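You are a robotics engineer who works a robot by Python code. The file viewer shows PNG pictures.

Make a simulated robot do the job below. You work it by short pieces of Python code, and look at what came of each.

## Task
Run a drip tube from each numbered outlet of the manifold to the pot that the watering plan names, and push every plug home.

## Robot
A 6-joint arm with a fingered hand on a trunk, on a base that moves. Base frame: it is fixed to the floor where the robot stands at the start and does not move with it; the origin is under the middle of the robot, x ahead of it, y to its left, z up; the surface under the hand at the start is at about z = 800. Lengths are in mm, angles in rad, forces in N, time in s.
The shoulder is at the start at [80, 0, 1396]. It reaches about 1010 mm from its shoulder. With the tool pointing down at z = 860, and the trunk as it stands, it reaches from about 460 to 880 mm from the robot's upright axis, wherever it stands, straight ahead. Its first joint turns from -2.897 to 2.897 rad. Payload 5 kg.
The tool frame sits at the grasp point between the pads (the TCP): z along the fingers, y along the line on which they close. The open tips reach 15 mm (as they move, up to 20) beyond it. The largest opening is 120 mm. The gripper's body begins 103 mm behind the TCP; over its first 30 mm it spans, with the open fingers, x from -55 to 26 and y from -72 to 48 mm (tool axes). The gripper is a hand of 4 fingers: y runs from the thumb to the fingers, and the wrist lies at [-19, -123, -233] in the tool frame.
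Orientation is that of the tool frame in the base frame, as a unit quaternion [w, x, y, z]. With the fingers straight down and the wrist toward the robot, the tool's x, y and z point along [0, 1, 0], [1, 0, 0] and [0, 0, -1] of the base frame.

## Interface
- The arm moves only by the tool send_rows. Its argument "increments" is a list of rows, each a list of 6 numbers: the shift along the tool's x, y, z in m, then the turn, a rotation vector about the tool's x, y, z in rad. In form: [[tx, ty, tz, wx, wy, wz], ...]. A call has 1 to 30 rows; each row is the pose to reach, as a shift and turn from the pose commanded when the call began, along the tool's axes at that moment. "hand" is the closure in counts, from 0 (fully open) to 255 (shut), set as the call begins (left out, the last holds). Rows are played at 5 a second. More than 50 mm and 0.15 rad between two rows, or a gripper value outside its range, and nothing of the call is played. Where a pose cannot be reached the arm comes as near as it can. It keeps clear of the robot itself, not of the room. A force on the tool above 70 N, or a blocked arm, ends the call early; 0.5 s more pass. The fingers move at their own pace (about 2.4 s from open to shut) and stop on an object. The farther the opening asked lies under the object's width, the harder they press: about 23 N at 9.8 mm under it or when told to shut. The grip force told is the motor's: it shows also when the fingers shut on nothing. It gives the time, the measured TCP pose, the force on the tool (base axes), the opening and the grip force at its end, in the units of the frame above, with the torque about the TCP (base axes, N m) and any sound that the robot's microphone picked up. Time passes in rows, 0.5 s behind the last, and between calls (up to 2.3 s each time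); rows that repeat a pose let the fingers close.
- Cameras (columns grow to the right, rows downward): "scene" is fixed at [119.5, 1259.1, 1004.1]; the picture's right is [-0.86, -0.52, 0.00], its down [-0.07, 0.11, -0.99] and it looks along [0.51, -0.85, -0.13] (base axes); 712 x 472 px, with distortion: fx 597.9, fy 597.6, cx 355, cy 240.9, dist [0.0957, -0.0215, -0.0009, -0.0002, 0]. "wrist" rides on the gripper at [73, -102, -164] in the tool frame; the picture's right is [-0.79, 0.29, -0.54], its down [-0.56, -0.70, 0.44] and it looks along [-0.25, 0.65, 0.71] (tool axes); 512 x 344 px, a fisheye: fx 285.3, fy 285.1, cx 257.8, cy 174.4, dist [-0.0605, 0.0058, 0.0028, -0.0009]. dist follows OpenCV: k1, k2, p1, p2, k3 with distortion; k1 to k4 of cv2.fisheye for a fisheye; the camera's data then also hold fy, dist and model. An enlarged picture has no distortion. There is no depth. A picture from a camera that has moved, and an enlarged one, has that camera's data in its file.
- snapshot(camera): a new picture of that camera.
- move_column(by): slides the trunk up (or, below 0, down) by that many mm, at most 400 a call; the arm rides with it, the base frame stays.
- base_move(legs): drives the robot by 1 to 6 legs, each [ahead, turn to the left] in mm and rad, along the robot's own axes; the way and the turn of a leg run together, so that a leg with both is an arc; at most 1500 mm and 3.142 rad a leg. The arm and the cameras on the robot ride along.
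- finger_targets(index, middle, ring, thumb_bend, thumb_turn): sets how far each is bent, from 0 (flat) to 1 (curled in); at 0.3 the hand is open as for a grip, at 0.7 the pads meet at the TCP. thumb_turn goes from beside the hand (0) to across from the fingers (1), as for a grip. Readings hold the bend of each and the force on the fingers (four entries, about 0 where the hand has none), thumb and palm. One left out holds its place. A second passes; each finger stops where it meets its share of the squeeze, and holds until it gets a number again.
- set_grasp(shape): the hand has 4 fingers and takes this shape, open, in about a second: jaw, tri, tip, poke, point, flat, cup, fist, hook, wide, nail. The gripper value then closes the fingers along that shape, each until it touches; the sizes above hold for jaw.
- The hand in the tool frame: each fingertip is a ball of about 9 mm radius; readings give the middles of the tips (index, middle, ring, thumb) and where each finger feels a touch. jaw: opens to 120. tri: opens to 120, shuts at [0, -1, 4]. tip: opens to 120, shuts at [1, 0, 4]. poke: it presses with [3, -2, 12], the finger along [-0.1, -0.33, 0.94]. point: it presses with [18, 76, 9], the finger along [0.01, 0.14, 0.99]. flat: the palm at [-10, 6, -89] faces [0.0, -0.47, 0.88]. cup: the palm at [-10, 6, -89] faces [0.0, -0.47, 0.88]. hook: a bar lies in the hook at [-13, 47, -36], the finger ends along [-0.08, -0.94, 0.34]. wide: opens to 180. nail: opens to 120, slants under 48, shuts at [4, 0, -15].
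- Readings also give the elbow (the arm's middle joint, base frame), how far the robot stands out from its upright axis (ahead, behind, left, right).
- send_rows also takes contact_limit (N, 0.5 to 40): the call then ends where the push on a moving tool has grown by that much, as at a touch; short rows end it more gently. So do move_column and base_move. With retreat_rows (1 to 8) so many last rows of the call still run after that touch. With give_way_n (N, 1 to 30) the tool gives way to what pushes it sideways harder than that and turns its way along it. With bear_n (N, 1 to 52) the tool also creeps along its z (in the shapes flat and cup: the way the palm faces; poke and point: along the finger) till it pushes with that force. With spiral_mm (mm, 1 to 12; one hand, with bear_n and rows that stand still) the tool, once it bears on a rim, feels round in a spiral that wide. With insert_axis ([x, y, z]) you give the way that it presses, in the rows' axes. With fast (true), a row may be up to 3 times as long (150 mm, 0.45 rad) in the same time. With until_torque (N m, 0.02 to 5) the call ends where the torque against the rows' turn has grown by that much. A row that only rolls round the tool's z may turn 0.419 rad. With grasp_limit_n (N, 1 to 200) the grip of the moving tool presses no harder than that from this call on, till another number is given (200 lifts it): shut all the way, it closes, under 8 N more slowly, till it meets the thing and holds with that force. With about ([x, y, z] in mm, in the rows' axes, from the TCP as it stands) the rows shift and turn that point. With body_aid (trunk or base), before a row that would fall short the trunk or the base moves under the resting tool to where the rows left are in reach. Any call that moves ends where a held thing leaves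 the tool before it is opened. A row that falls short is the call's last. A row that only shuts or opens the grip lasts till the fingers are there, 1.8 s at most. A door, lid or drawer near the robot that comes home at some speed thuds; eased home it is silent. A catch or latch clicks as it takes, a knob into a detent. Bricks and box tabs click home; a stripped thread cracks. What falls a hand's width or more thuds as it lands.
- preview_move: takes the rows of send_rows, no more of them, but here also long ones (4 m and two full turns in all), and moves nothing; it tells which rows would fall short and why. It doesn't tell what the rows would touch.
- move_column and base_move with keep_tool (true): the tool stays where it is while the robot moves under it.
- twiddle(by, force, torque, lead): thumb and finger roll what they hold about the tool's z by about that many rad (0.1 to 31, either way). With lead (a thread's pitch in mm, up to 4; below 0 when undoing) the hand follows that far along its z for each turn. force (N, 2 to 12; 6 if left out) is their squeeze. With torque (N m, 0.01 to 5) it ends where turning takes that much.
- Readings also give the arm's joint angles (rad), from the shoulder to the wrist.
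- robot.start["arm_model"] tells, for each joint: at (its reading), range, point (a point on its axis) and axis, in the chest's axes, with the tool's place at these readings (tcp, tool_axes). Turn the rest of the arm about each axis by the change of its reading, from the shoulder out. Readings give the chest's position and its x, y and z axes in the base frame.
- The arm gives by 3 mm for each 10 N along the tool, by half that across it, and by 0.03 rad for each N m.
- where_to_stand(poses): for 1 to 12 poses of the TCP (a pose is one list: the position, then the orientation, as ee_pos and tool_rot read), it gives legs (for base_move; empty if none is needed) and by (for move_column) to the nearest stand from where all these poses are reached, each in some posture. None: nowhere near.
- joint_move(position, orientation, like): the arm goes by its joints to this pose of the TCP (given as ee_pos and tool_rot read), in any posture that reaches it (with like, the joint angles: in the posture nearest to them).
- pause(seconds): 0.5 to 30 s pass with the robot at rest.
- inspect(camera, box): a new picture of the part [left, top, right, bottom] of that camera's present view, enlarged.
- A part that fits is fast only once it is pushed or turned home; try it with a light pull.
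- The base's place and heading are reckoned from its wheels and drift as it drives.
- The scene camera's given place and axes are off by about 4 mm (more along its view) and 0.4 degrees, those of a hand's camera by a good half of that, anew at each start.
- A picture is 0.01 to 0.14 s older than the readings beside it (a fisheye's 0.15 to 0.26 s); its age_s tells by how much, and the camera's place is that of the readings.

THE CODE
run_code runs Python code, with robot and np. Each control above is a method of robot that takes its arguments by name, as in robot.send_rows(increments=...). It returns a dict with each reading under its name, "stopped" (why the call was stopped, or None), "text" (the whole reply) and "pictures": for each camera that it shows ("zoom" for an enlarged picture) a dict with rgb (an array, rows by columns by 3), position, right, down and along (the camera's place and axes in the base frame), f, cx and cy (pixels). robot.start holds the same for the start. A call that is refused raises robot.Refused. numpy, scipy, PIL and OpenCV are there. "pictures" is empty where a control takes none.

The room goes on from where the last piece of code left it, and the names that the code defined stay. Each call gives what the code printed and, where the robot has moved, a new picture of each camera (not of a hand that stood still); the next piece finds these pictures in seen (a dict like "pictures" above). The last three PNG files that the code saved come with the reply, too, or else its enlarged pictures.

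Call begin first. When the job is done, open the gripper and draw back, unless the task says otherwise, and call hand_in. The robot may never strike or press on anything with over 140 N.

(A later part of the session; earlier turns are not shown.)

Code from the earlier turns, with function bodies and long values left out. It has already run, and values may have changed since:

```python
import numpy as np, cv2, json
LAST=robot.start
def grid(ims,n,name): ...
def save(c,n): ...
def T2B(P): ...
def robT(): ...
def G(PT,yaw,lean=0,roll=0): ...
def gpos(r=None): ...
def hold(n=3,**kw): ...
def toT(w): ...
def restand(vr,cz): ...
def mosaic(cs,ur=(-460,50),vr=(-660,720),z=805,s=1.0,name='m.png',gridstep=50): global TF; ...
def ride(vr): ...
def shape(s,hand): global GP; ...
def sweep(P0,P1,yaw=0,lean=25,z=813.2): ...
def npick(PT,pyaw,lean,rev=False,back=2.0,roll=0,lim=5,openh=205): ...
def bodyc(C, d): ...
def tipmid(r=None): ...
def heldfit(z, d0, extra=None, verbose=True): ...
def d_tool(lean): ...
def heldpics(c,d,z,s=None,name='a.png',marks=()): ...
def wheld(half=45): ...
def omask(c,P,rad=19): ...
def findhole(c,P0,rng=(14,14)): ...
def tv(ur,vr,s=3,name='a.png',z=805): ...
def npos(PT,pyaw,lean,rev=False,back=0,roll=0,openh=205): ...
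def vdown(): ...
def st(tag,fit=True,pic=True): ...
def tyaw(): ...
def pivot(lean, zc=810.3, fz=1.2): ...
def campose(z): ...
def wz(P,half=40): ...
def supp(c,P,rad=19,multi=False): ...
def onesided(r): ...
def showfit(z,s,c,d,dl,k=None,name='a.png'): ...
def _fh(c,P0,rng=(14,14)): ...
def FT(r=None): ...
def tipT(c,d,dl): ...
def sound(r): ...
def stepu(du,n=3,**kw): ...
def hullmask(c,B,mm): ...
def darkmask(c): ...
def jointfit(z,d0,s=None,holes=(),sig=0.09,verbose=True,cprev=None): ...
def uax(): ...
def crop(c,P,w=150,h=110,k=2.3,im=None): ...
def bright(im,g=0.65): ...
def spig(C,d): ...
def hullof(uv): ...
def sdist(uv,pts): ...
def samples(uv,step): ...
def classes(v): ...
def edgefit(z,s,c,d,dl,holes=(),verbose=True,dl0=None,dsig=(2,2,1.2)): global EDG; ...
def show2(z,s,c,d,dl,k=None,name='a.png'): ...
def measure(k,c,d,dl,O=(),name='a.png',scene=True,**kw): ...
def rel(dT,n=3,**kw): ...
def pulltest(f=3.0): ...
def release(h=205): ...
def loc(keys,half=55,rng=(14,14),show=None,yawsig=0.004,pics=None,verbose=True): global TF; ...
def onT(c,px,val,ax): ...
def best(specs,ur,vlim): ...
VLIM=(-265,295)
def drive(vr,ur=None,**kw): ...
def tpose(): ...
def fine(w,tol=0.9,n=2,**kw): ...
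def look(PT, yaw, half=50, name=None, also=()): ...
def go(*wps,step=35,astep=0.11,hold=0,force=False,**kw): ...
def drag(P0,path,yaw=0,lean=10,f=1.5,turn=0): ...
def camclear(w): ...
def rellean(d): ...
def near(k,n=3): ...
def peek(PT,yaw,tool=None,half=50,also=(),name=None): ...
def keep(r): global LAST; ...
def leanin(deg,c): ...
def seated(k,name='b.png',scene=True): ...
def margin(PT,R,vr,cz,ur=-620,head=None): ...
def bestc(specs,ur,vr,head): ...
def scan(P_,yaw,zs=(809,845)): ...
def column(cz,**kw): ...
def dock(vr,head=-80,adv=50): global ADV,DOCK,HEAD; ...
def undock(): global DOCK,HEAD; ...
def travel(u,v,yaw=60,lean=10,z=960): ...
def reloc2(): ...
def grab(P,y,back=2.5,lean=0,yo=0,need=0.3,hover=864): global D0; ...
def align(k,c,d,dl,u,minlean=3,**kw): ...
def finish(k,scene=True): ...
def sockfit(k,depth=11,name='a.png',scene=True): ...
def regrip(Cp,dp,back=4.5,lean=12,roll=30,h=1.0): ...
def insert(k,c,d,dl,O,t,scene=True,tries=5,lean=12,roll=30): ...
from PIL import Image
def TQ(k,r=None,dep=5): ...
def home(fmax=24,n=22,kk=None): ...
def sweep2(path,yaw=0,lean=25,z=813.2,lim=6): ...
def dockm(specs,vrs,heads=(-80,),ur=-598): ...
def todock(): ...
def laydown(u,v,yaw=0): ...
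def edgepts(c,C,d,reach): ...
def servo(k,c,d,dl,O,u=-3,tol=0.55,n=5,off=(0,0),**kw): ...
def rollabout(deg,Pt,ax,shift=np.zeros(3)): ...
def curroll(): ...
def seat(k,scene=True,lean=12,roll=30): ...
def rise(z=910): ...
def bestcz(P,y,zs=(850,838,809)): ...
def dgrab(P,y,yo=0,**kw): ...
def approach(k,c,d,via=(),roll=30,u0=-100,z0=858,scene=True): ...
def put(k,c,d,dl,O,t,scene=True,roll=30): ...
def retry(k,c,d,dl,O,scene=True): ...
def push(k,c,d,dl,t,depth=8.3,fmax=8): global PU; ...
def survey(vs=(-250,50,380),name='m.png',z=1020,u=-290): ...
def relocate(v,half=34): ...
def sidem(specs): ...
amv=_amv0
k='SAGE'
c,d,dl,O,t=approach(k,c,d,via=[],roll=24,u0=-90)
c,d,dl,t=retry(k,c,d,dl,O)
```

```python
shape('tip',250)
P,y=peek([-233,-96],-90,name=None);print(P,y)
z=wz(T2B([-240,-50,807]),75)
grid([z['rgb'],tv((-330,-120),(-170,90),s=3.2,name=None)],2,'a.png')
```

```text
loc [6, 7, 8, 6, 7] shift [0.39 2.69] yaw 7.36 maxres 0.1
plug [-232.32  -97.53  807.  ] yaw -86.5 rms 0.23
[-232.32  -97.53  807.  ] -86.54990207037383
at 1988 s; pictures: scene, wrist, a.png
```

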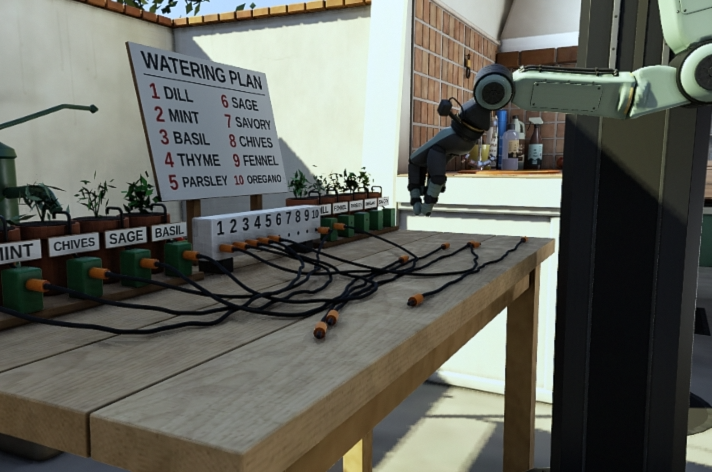

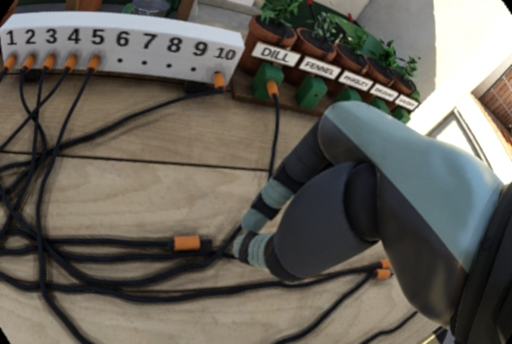

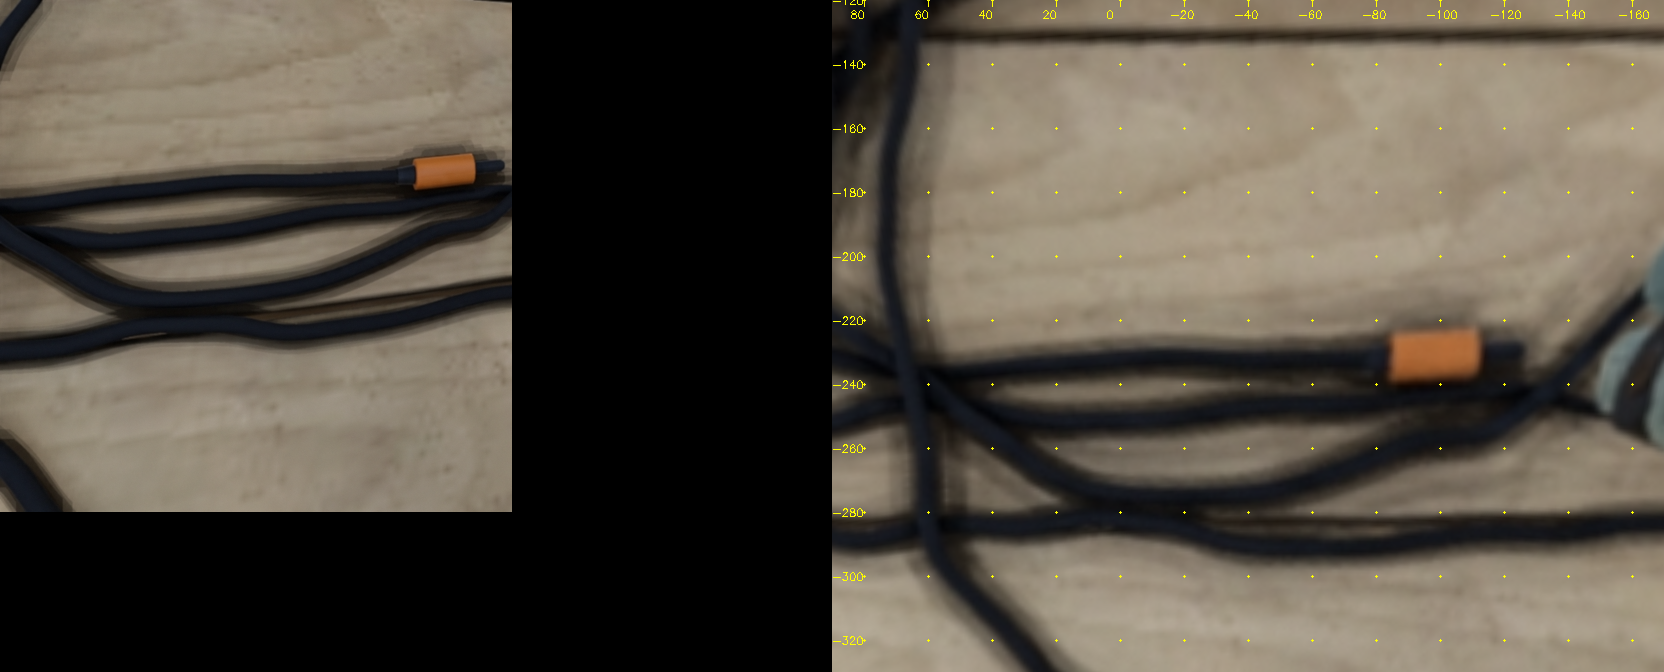

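```python
sweep2([(-240.5,-16),(-228,-40),(-196,-48)],lean=20)
P,y=peek([-180,-90],-85,name='a.png');print(P,y,robT())
shape('nail',205)
for yo in (0,6): sidem([([P[0],P[1],z],y+yo,0) for z in (809,838,848)])
```

```text
sweep from [-240.51  -17.25  813.08] [0.07, -0.07, 0.22]
to [-195.86  -48.52  813.17] [-0.1, 0.2, 0.9] None
loc [6, 7, 8, 6, 7] shift [ 0.43 -1.05] yaw 7.36 maxres 0.1
plug [-184.17  -87.91  807.  ] yaw -111.3 rms 0.26
[-184.17  -87.91  807.  ] -111.27200395845122 [-614.43 -268.82    0.05]
each [1. 1. 1.] all 0.41 -265.0 1500.0
each [0.9 0.9 0.9] all 0.29 -265.0 1500.0
at 2007 s; pictures: scene, wrist, a.png
```

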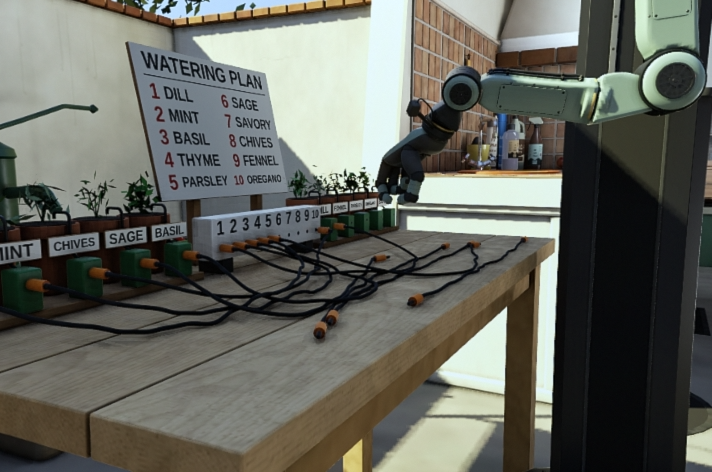

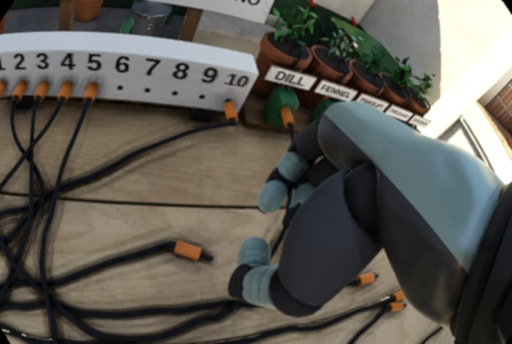

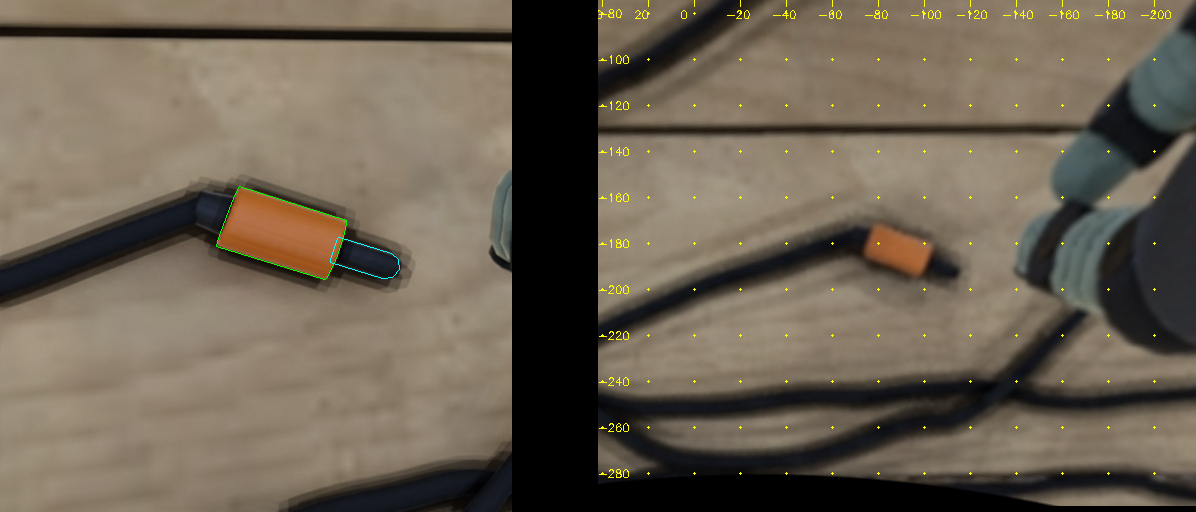

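```python
sweep2([(-213,-121),(-176,-119)],lean=20)
P,y=peek([-172,-88],-75,name='a.png');print(P,y,robT())
shape('nail',205)
def sidem(specs,vmin=-265):
    V,C=np.meshgrid(np.arange(vmin,VLIM[1]+1,10.),np.arange(1220,1561,5.))
    M=np.array([margin(*toT(G(*s)),V,C,robT()[0],0) for s in specs]);A=M.min(0);i=np.unravel_index(A.argmax(),A.shape)
    print('each',M.max((1,2)).round(1),'all',A.max().round(2),V[i],C[i]);return V[i],C[i],A.max()
sidem([([P[0],P[1],z],y,0) for z in (809,838,848)],vmin=-100)
```

```text
sweep from [-213.55 -121.41  813.68] [0.2, 0.01, 0.32]
to [-175.47 -119.98  814.07] [0.7, -0.4, -0.1] None
loc [6, 7, 8, 6, 7] shift [-0.41 -0.15] yaw 7.34 maxres 0.1
plug [-171.31  -87.39  807.  ] yaw -82.4 rms 0.18
[-171.31  -87.39  807.  ] -82.41363916803456 [-613.92 -268.91    0.06]
each [0.7 0.7 0.7] all 0.12 -50.0 1500.0
at 2032 s; pictures: scene, wrist, a.png
```

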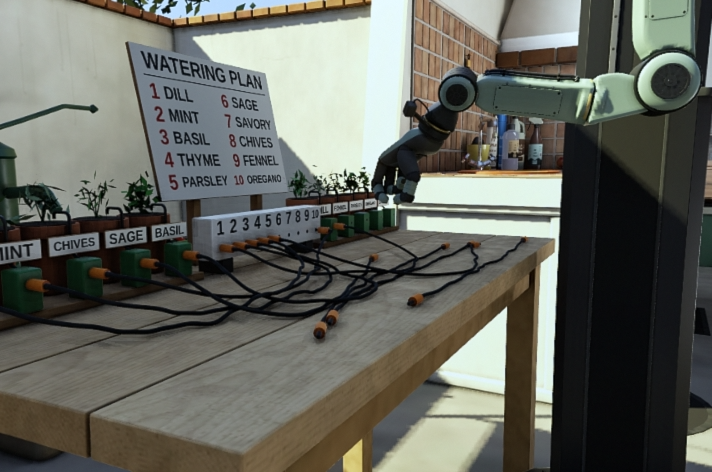

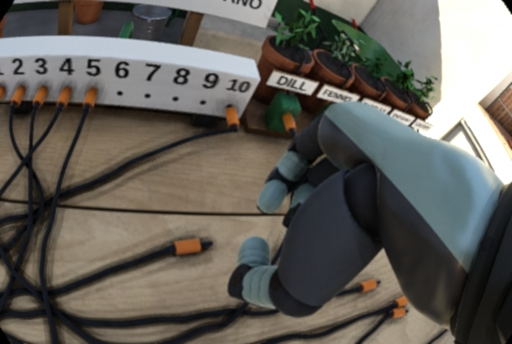

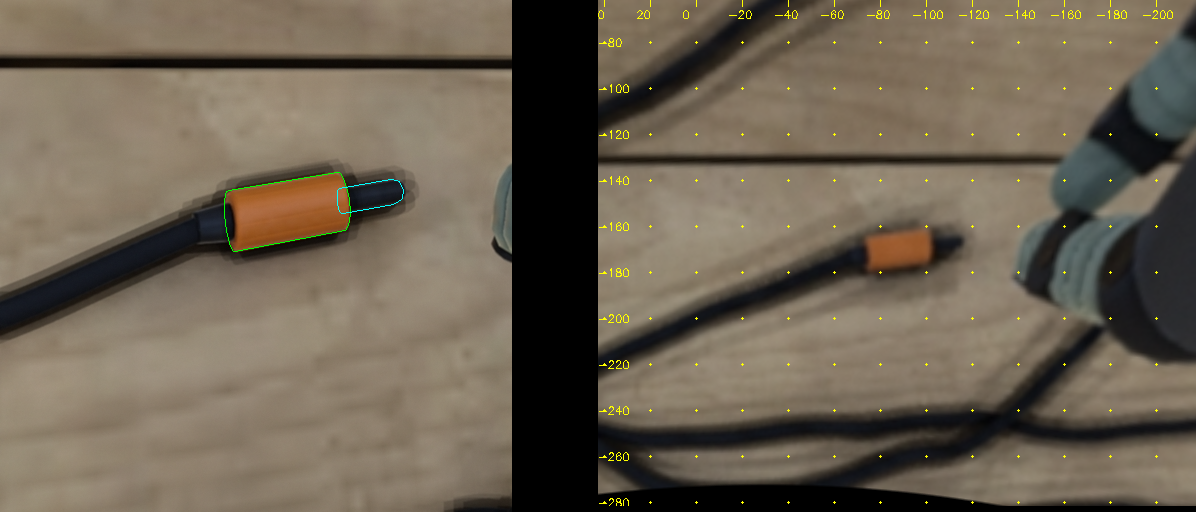

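```python
def dockat(vr,keys,ut=-592):
    travel(-200,vr+40,60,10,960)
    dock(vr,-80,22)
    loc(keys,half=45,rng=(17,17),yawsig=0.03,show='b.png')
    todock()
    a=(ut-robT()[0])/np.sin(np.radians(-robT()[2]))
    if a>4: keep(robot.base_move(legs=[[float(a),0]],keep_tool=True))
    hold(1);relocate(0,40);print(robT())
PR,yR=P,y
dockat(115,[6,9])
c,d,y=dgrab(PR,yR)
print(c,d,gpos(),LAST['joint angles'])
```

```text
no socket in view
dock None [-611.6   114.74  -79.41] [-166.23   59.44  950.76]
loc [6, 7, 8, 7, 8, 9] shift [5.48 8.6 ] yaw 8.2 maxres 0.2
loc [6, 7, 6, 7, 8, 9] shift [-1.49  0.41] yaw 8.21 maxres 13.6
[-588.25  115.64  -80.22]
cz 1552.0 0.8930293968242875
plug [-171.97  -86.72  807.  ] yaw -82.0 rms 0.16
bear [809.6  812.13] [-0.28, 0.1, 1.84] [4.6, 0.1, 0.1, 0.0, 0.0, 0.0]
shut 8.7 5.1 [808.41 810.83] [-0.44, -0.1, 2.81]
edge: plug-tips [ 0.72 -0.52  4.49] ahead 0.6 rel -2.4/-9.6 | yaw -72.2 pitch 2.5 tipT [-163.5  -113.79  832.04] dl [0. 0. 0.] n [(69, 43)] cost 6.9
held 5.3 22.7
[  5.32  -1.72 -11.06] [ 0.99 -0.17 -0.04] [-173.24  -82.27  834.91] [0.543, 0.333, 0.0, 0.967, -0.316, -1.864, 2.625]
at 2073 s; pictures: scene, wrist, b.png, g.png
```

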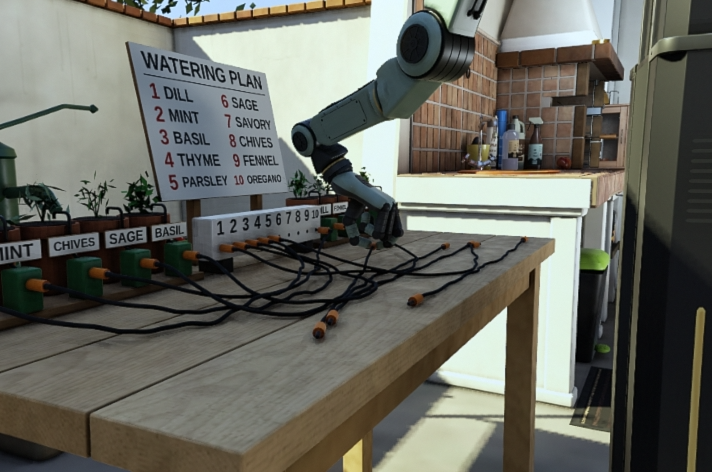

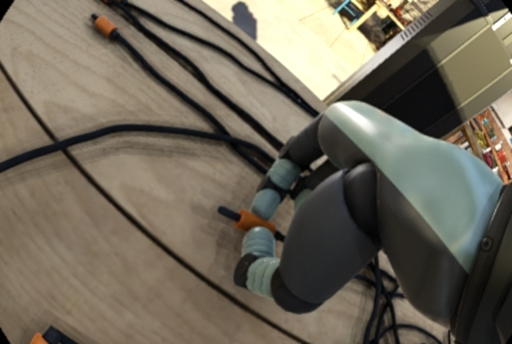

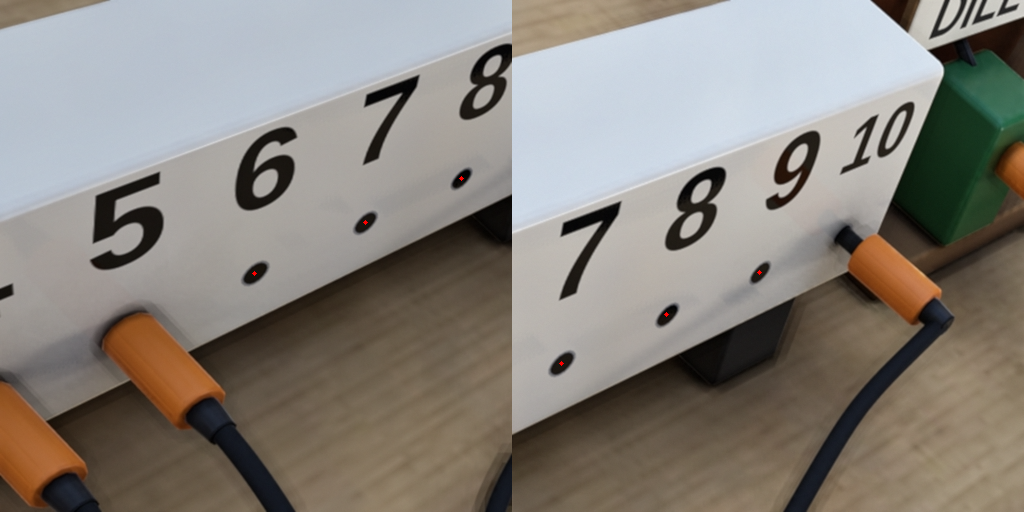

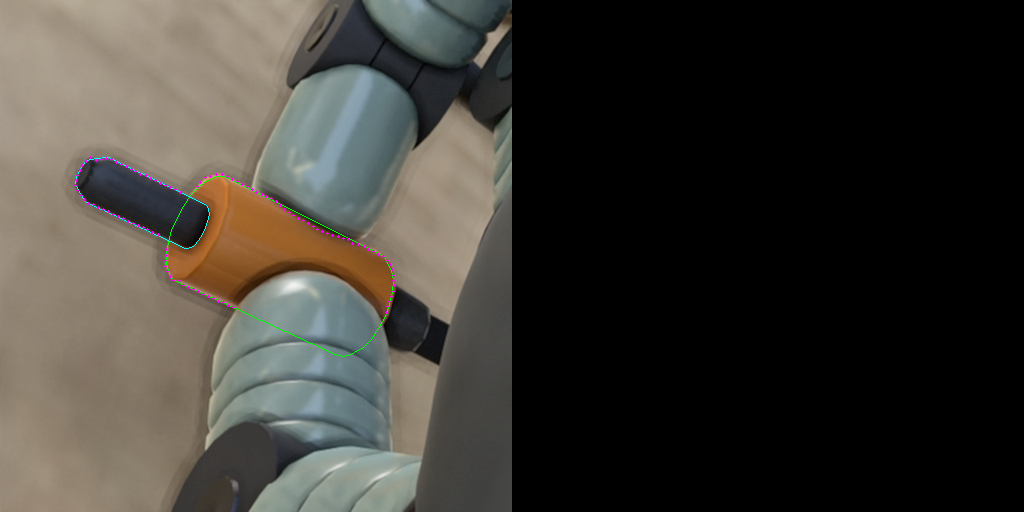

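```python
k=6
amv(([-160,-82,850],-65,2,3),([-125,-60,878],-35,4,10),([-95,-20,880],-10,6,18),step=22,astep=0.08,need=0.2)
c,d,dl,O,t=approach(k,c,d,via=[],roll=20,u0=-85,z0=862);print(FT())
```

```text
loc [6, 7] shift [-1.28 -1.71] yaw 8.21 maxres 0.1
edge: plug-tips [ 0.6  -0.9   4.28] ahead 0.4 rel -4.6/-9.9 | yaw 5.1 pitch 15.2 tipT [-54.56   4.76 868.78] dl [-0.02 -0.19 -0.42] n [(69, 42), (51, 36)] cost 9.5
edge: plug-tips [1.79 0.28 4.08] ahead 1.7 rel -1.1/-2.4 | yaw -5.9 pitch 1.4 tipT [ -8.81  -1.74 847.82] dl [ 0.56  0.1  -1.07] n [(70, 28), (16, 15)] cost 11.7
edge: plug-tips [1.29 0.94 4.11] ahead 1.2 rel -1.4/-1.5 | yaw -0.9 pitch 3.9 tipT [ -8.46  -2.21 852.74] dl [ 0.96  0.4  -1.43] n [(69, 46), (36, 31)] cost 16.2
tip err [-4.04 -0.44 -0.04] dir [-0.67  4.29] open 4.8
[-0.27 -0.13 -0.11]
at 2086 s; pictures: scene, wrist, a.png
```

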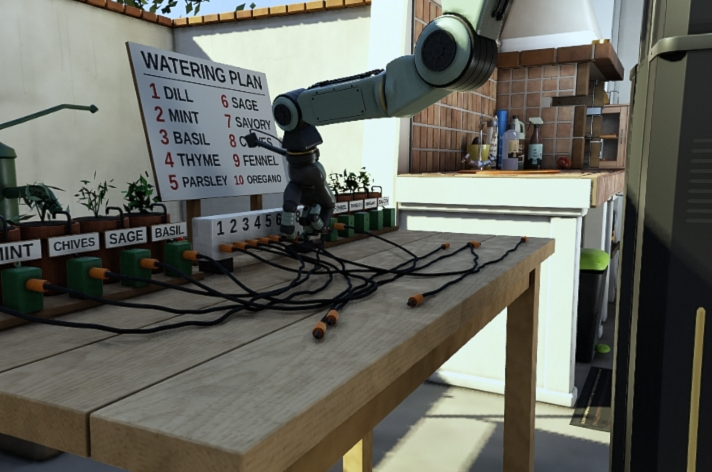

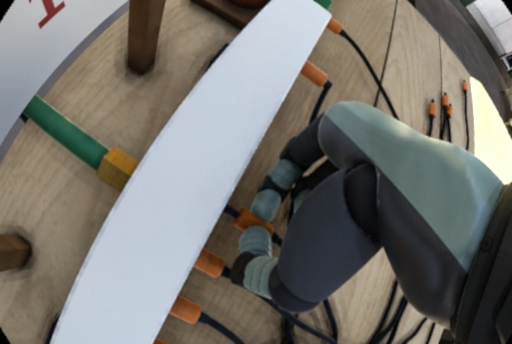

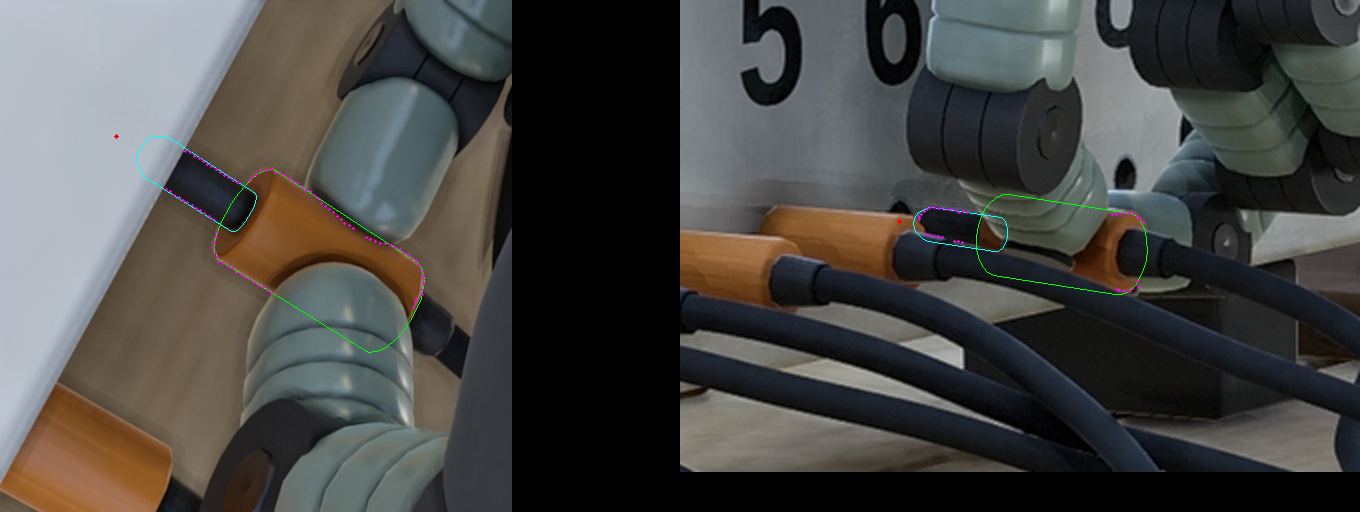

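```python
c,d,dl,t=retry(k,c,d,dl,O)
res=put(k,c,d,dl,O,t)
if res=='snap': save(np.array(Image.open('b.png')),'c.png');import os;[os.remove(f) for f in ('g.png','a.png','b.png')]
```

```text
edge: plug-tips [1.24 1.09 4.3 ] ahead 1.1 rel -1.5/-1.8 | yaw -0.7 pitch 4.2 tipT [ -3.91  -0.34 851.28] dl [ 0.71  0.41 -0.72] n [(70, 25), (17, 25)] cost 16.4
tip err [-3.71 -0.22  0.06] dir [-0.62  4.36] open 4.8
-2.9:-0.1(-0.1,-0.0) -0.2:0.1(-0.2,-0.2) 1.3:0.1(-0.2,0.2) 2.1:2.0(0.5,-0.1) 4.5:3.4(0.7,0.4) 4.4:2.9(1.7,0.6) 5.0:5.1(1.2,1.0) 9.3:7.0(0.8,1.1) [-6.96  0.77  1.14]
parked 9.264475170642683
6 depth 9.6 yaw -2.0 pitch -2.5 dl [-0.43  0.48 -0.17] [60, 13]
regrip 6.5 22.9 [-1.21 -1.44  0.17]
1.7(-0.3,0.7|20,3) 4.5(-0.7,1.2|9,29) 6.2(-0.7,1.1|0,-30) 8.9(-0.1,2.6|26,-10) 10.8(-0.7,2.2|32,33) 6.8(0.2,2.9|4,33) 8.9(0.3,4.4|104,-13) 11.5(0.7,3.5|109,-25) 13.2(0.1,3.7|70,26) 14.0(0.2,3.6|68,33) 13.0(-0.2,1.8|76,17) 9.8(0.5,0.9|12,51) ['heard: snap']
snap
pull [ 3.63 -0.17 -0.47] []
loc [7, 8, 7, 8, 9] shift [0.55 2.15] yaw 8.18 maxres 16.2
holds True
at 2125 s; pictures: scene, wrist, c.png
```

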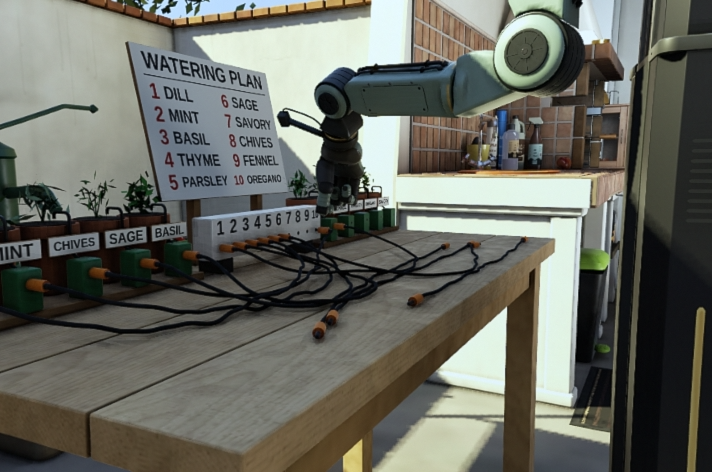

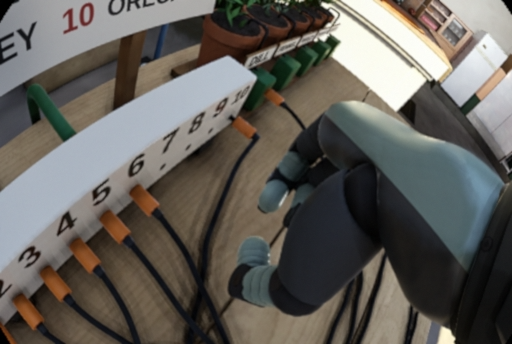

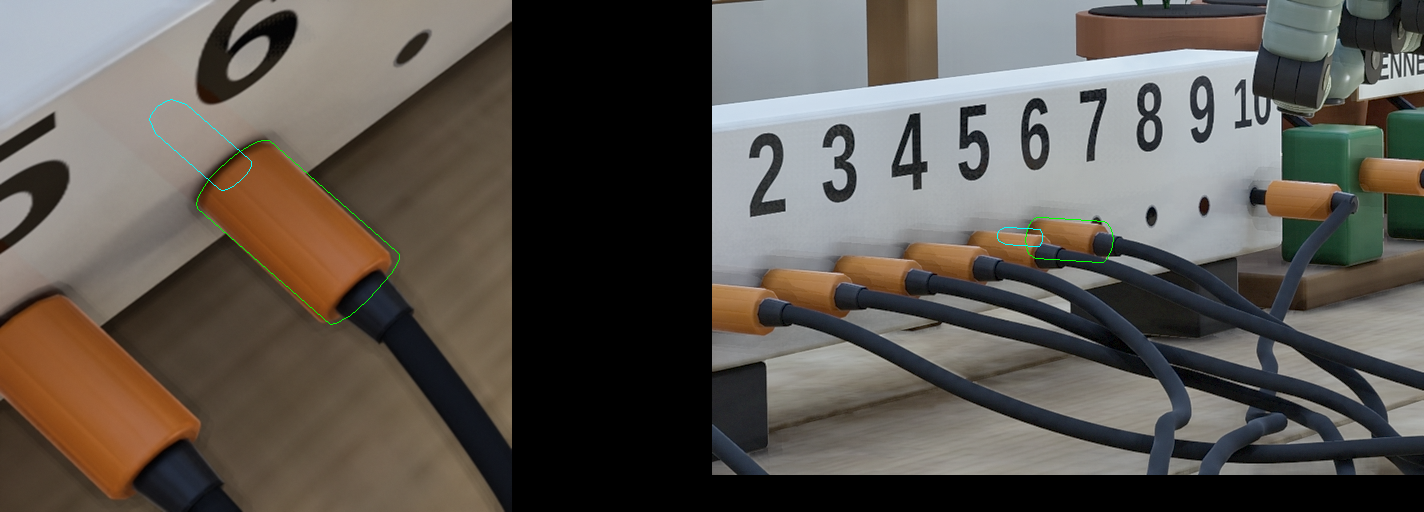

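```python
def undock2():
    u,v,h=robT()
    if u>-600: keep(robot.base_move(legs=[[float(-(u+604)),0]],keep_tool=True))
    undock();v=robT()[1]
    amv(([-200,v-20,960],50,5),hold=2)
undock2()
loc([7,9],half=42,rng=(16,16),yawsig=0.03)
shape('tip',250)
travel(-330,-290,30,10,930);hold(1);relocate(-330,40)
tv((-440,-140),(-580,-120),s=2.4,name='a.png');print(robT())
```

```text
stand [-605.29  113.02  -80.08] 1400.3
undock None [-615.62  113.59    0.42] [-169.34   87.27  948.35]
loc [7, 8, 9, 7, 8, 9] shift [-0.31 -5.32] yaw 7.66 maxres 0.1
loc ['FENNEL', 8, 9] shift [ 0.16 -2.56] yaw 7.85 maxres 0.3
loc ['FENNEL', 'FENNEL', 'PARSLEY', 'OREGANO'] shift [ 3.65 -1.36] yaw 8.09 maxres 2.2
[-622.96 -266.27   -0.74]
at 2161 s; pictures: scene, wrist, a.png
```

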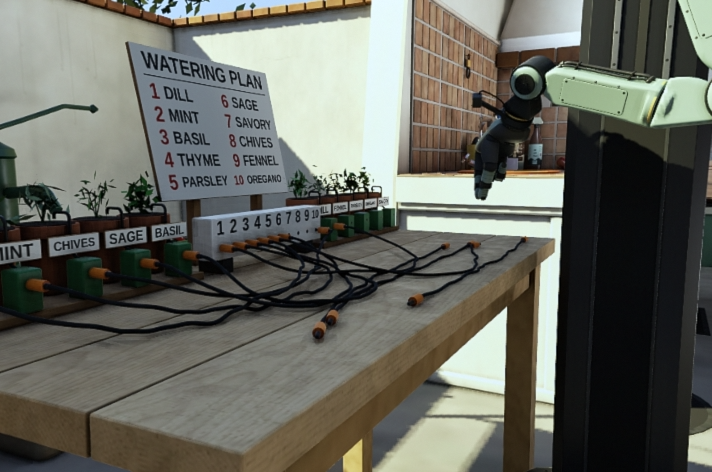

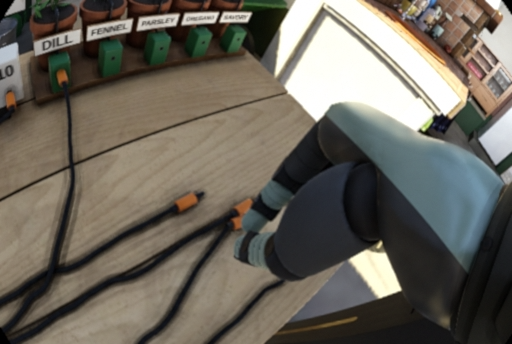

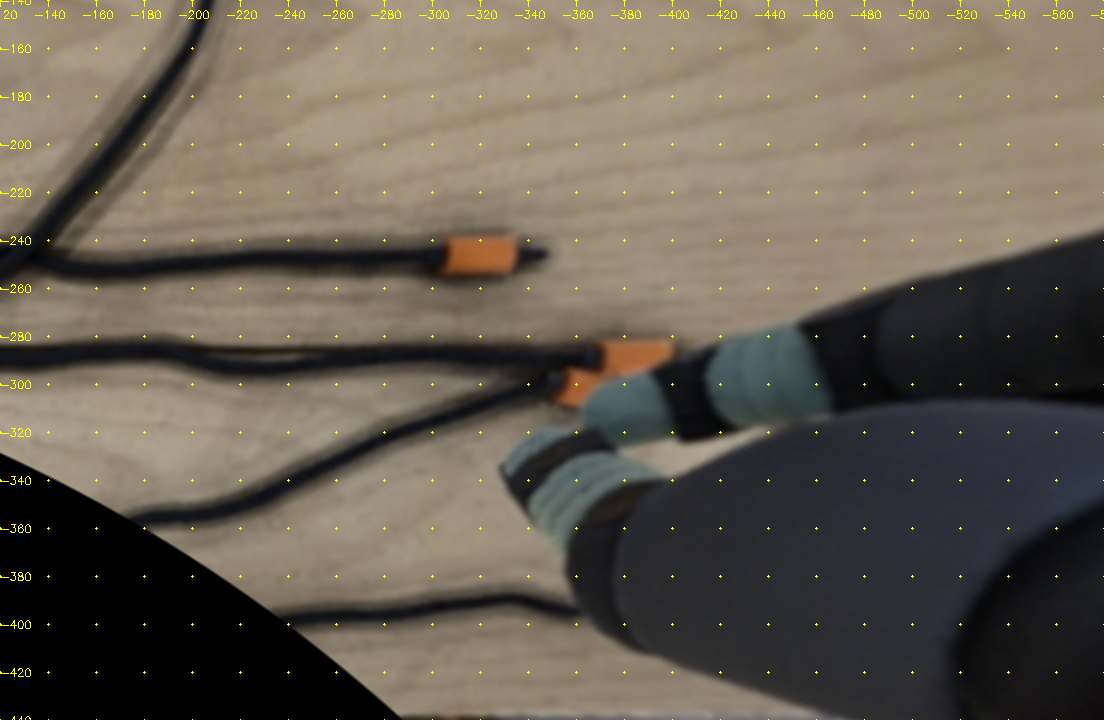

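```python
sweep2([(-305,-272),(-326,-322),(-300,-330),(-270,-338)],lean=15)
P,y=peek([-338,-366],-80,tool=(15,10),name='a.png');print(P,y,robT())
shape('nail',205)
sidem([([P[0],P[1],z],y,0) for z in (809,838,848)])
```

```text
sweep from [-305.23 -272.29  813.76] [-0.02, 0.2, -0.28]
to [-271.02 -336.44  813.26] [0.5, 0.0, -0.5] None
loc ['FENNEL', 'PARSLEY', 'OREGANO', 'PARSLEY', 'OREGANO', 'SAVORY'] shift [-1.99 -0.11] yaw 7.94 maxres 1.2
plug [-312.87 -395.1   807.  ] yaw -67.3 rms 0.30
[-312.87 -395.1   807.  ] -67.30662235135748 [-621.1  -268.04   -0.59]
each [2.4 2.  1.9] all 1.74 -235.0 1560.0
at 2180 s; pictures: scene, wrist, a.png
```

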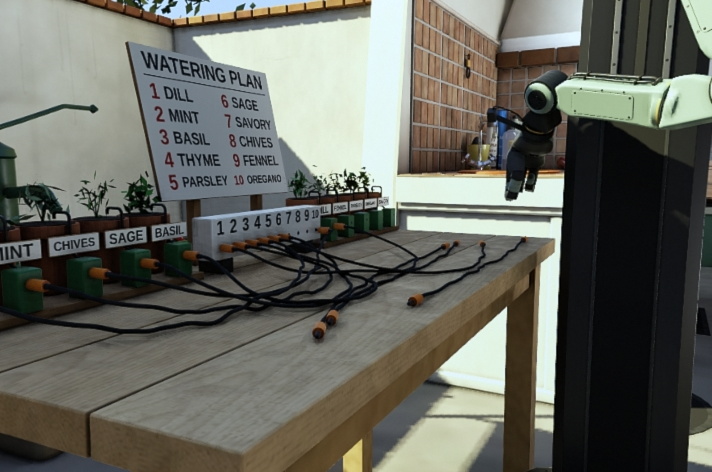

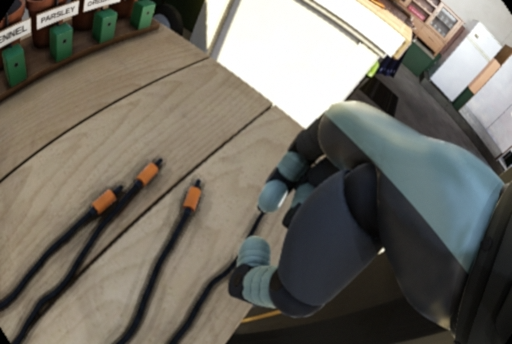

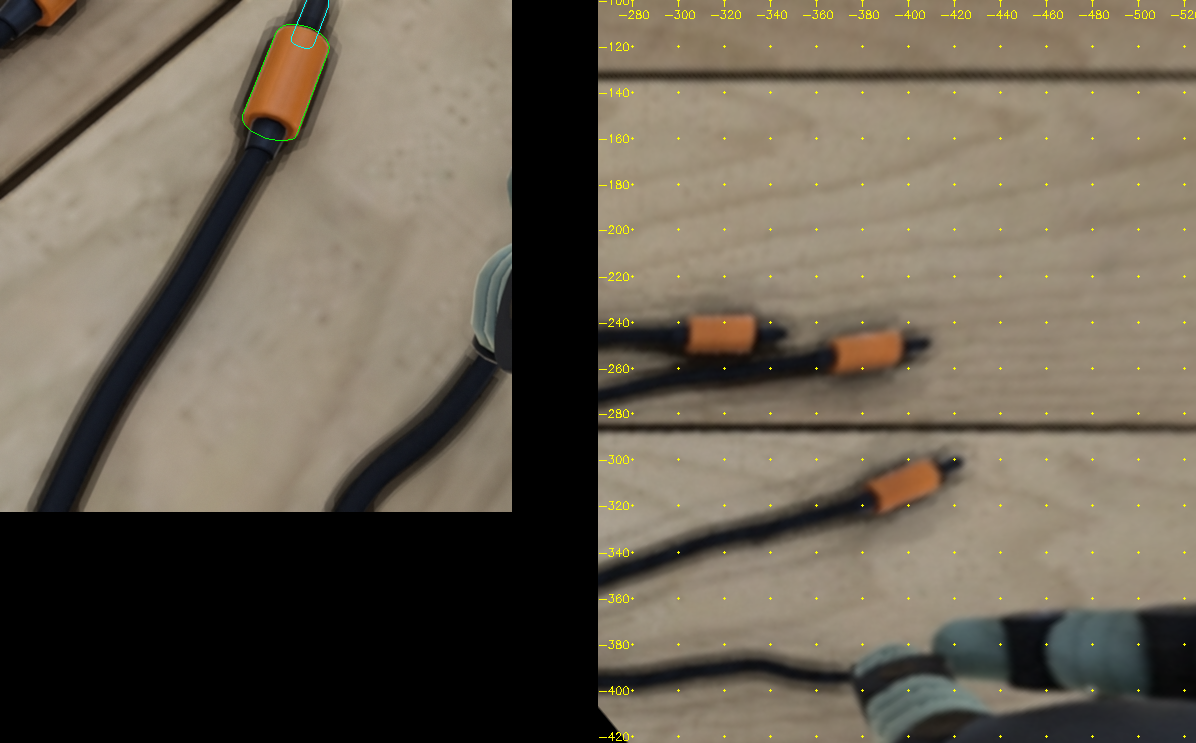

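```python
amv(([-320,-380,880],-20,5),([-316,-385,856],-50,0),need=0.3)
c,d,y=grab(P,y,hover=852,need=0.3)
k='PARSLEY'
amv(([-300,-402,870],-55,3,3),([-230,-420,915],-30,6,10),([-140,-415,895],-8,7,18),step=22,astep=0.08,need=0.2)
print(FT(),LAST['opening'])
c,d,dl,O,t=approach(k,c,d,via=[],roll=24,u0=-95)
```

```text
stand [-618.04 -262.01   -0.59] 1550.1
plug [-312.92 -393.67  807.  ] yaw -67.0 rms 0.21
bear [808.76 810.28] [-0.4, -0.15, 1.53] [3.5, 0.0, 0.0, 0.0, 0.0, 0.0]
shut 9.1 4.7 [808.05 810.39] [-0.57, 0.71, 3.0]
edge: plug-tips [3.41 0.91 4.06] ahead 3.4 rel 0.2/-4.1 | yaw -63.1 pitch -0.0 tipT [-299.63 -419.29  831.06] dl [0. 0. 0.] n [(73, 46)] cost 10.3
held 6.7 23.0
[ 0.5  -0.07 -0.3 ] 6.1
stand [-618.03 -261.91   -0.59] 1422.4
loc ['PARSLEY'] shift [-0.85 -0.05] yaw 7.94 maxres 0.0
edge: plug-tips [3.85 0.48 3.75] ahead 3.9 rel 0.6/3.1 | yaw -5.5 pitch 5.5 tipT [ -60.13 -406.42  859.63] dl [ 0.3  -0.11 -1.1 ] n [(73, 47), (47, 28)] cost 15.1
edge: plug-tips [2.62 0.41 3.47] ahead 2.5 rel -1.2/-2.3 | yaw 3.8 pitch 6.3 tipT [  -8.94 -402.16  854.24] dl [-0.13 -0.14 -0.39] n [(72, 46), (52, 27)] cost 13.0
edge: plug-tips [2.95 0.66 3.71] ahead 2.9 rel -1.0/-0.9 | yaw -1.1 pitch 3.5 tipT [  -6.6  -407.61  850.71] dl [ 0.1  -0.07 -0.59] n [(71, 46), (50, 21)] cost 11.5
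tip err [-3.16 -0.57  0.23] dir [-1.09  3.98] open 5.5
at 2212 s; pictures: scene, wrist, g.png, a.png
```

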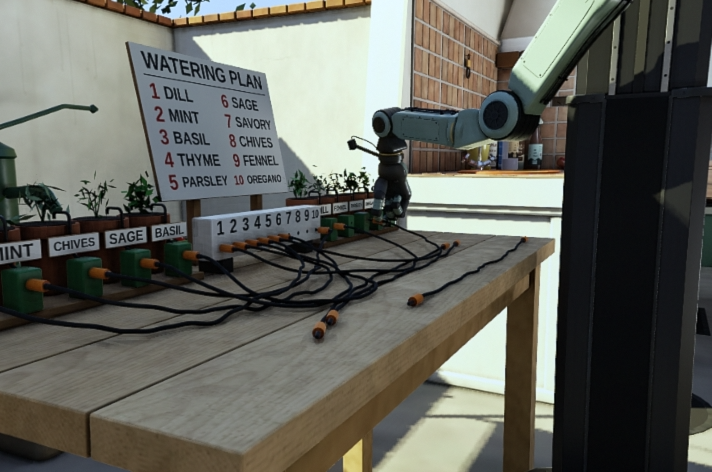

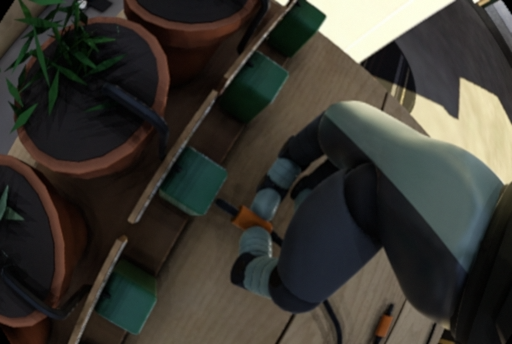

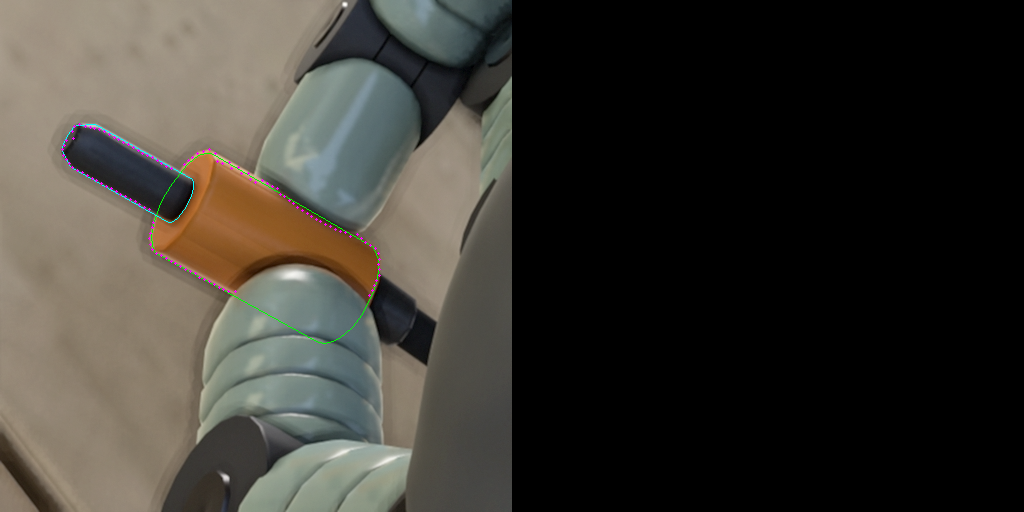

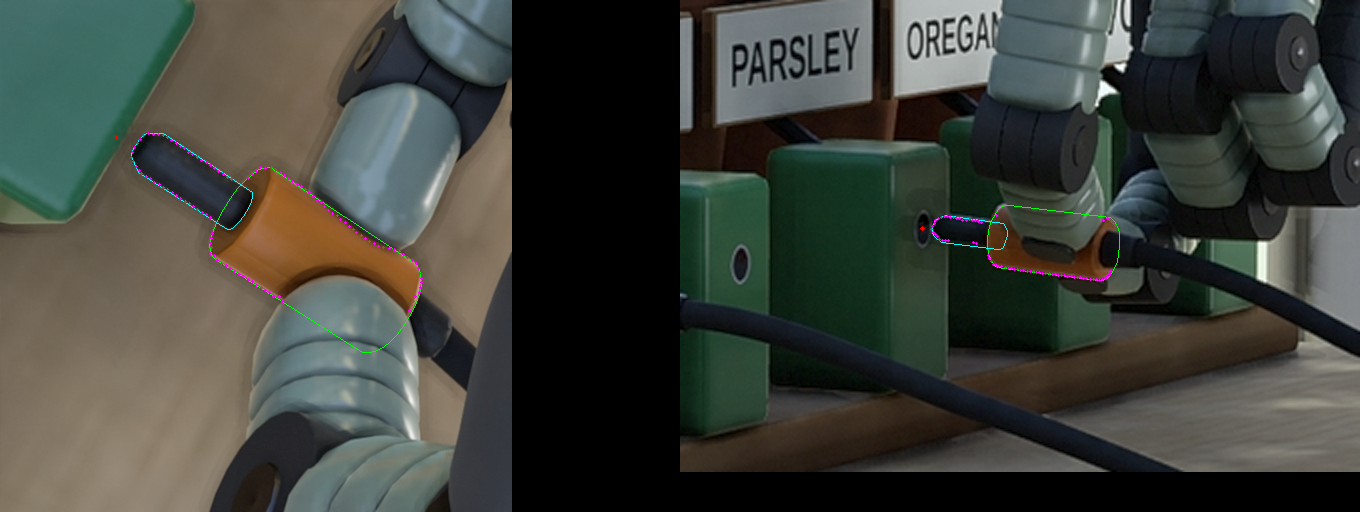

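```python
import os
def only(name):
    im=np.array(Image.open(name))
    for f in ('g.png','a.png','b.png','c.png'):
        if os.path.exists(f): os.remove(f)
    save(im,'c.png')
c,d,dl,t=retry(k,c,d,dl,O)
res=put(k,c,d,dl,O,t)
if res=='snap': only('b.png')
```

```text
edge: plug-tips [2.99 0.6  3.68] ahead 2.9 rel -1.6/-1.1 | yaw -1.1 pitch 4.0 tipT [  -3.17 -406.58  851.59] dl [-0.44 -0.15  0.37] n [(72, 46), (49, 28)] cost 13.0
tip err [-3.21 -0.59  0.3 ] dir [-1.06  4.08] open 5.5
-2.2:0.2(-0.0,-0.3) 0.8:0.2(-0.1,0.1) 2.0:0.5(0.4,-0.1) 3.5:0.3(-0.2,-0.8) 6.5:2.7(-0.1,-0.4) 6.9:4.3(-0.5,-0.7) 7.3:6.0(-1.2,0.1) 9.0:6.0(-1.2,0.3) [-6.   -1.17  0.27]
parked 9.009843855598428
PARSLEY depth 8.5 yaw -0.6 pitch 6.0 dl [-0.12 -0.04 -0.26] [94, 38]
regrip 6.8 22.8 [-0.41 -1.11  0.  ]
2.5(-0.7,0.3|37,-25) 3.4(-0.6,-0.2|36,-32) 6.1(-1.3,0.0|-1,-4) 9.0(-2.0,0.1|79,20) 9.6(-1.7,-0.7|81,-18) 10.7(-1.8,-0.5|86,-7) 9.8(-1.8,-1.4|82,24) 8.8(-1.8,-1.7|23,-6) ['heard: snap']
snap
pull [ 5.1  -3.08 -3.44] []
loc ['FENNEL', 'OREGANO'] shift [-0.29  0.18] yaw 7.93 maxres 0.2
holds True
at 2247 s; pictures: scene, wrist, c.png
```

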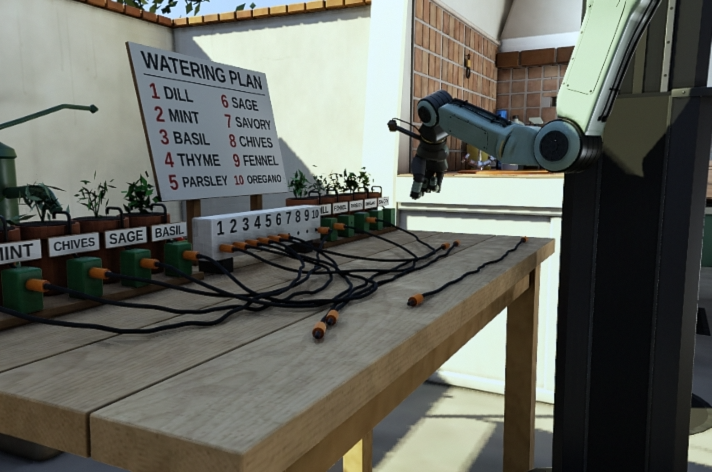

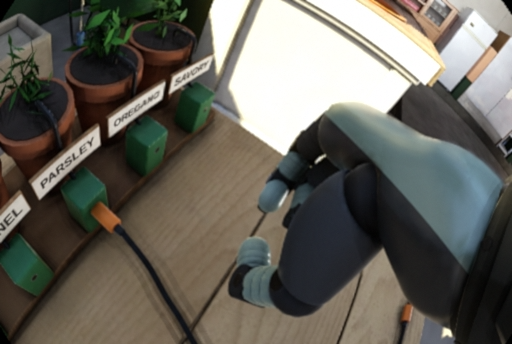

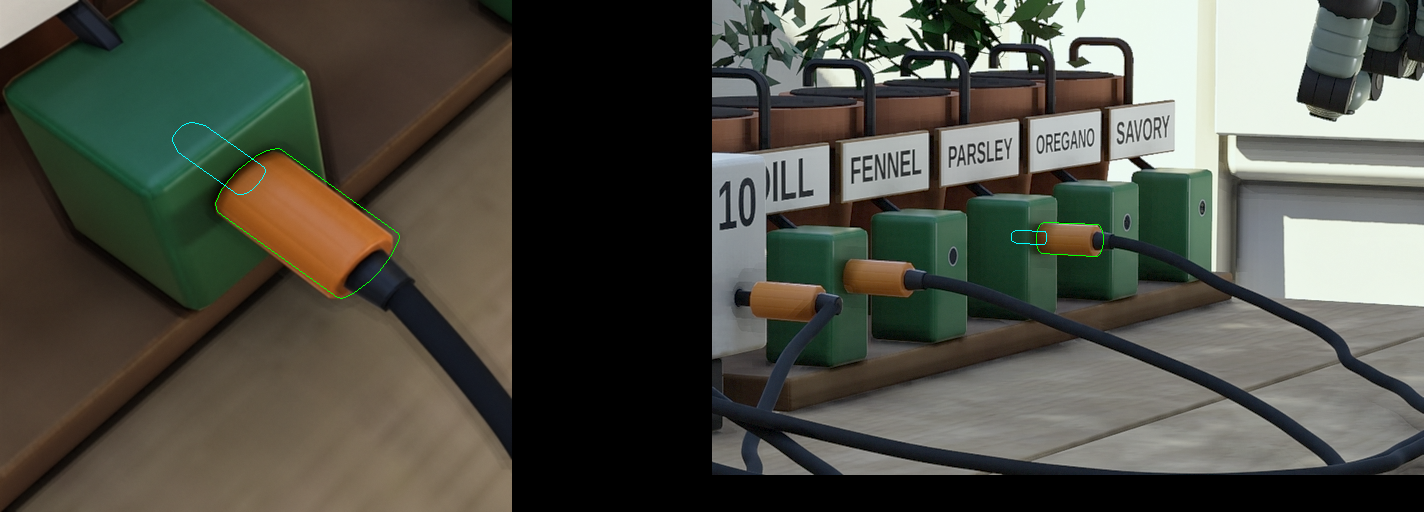

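```python
cs=survey(vs=(-340,-120,110,340))
```

```text
stand [-616.94 -262.38   -0.59] 1515.7
loc ['FENNEL', 'OREGANO'] shift [1.32 0.05] yaw 7.79 maxres 0.4
loc [7, 8, 7, 8, 9] shift [-2.03  0.64] yaw 7.83 maxres 0.2
no socket in view
no socket in view
at 2260 s; pictures: scene, wrist, m.png
```

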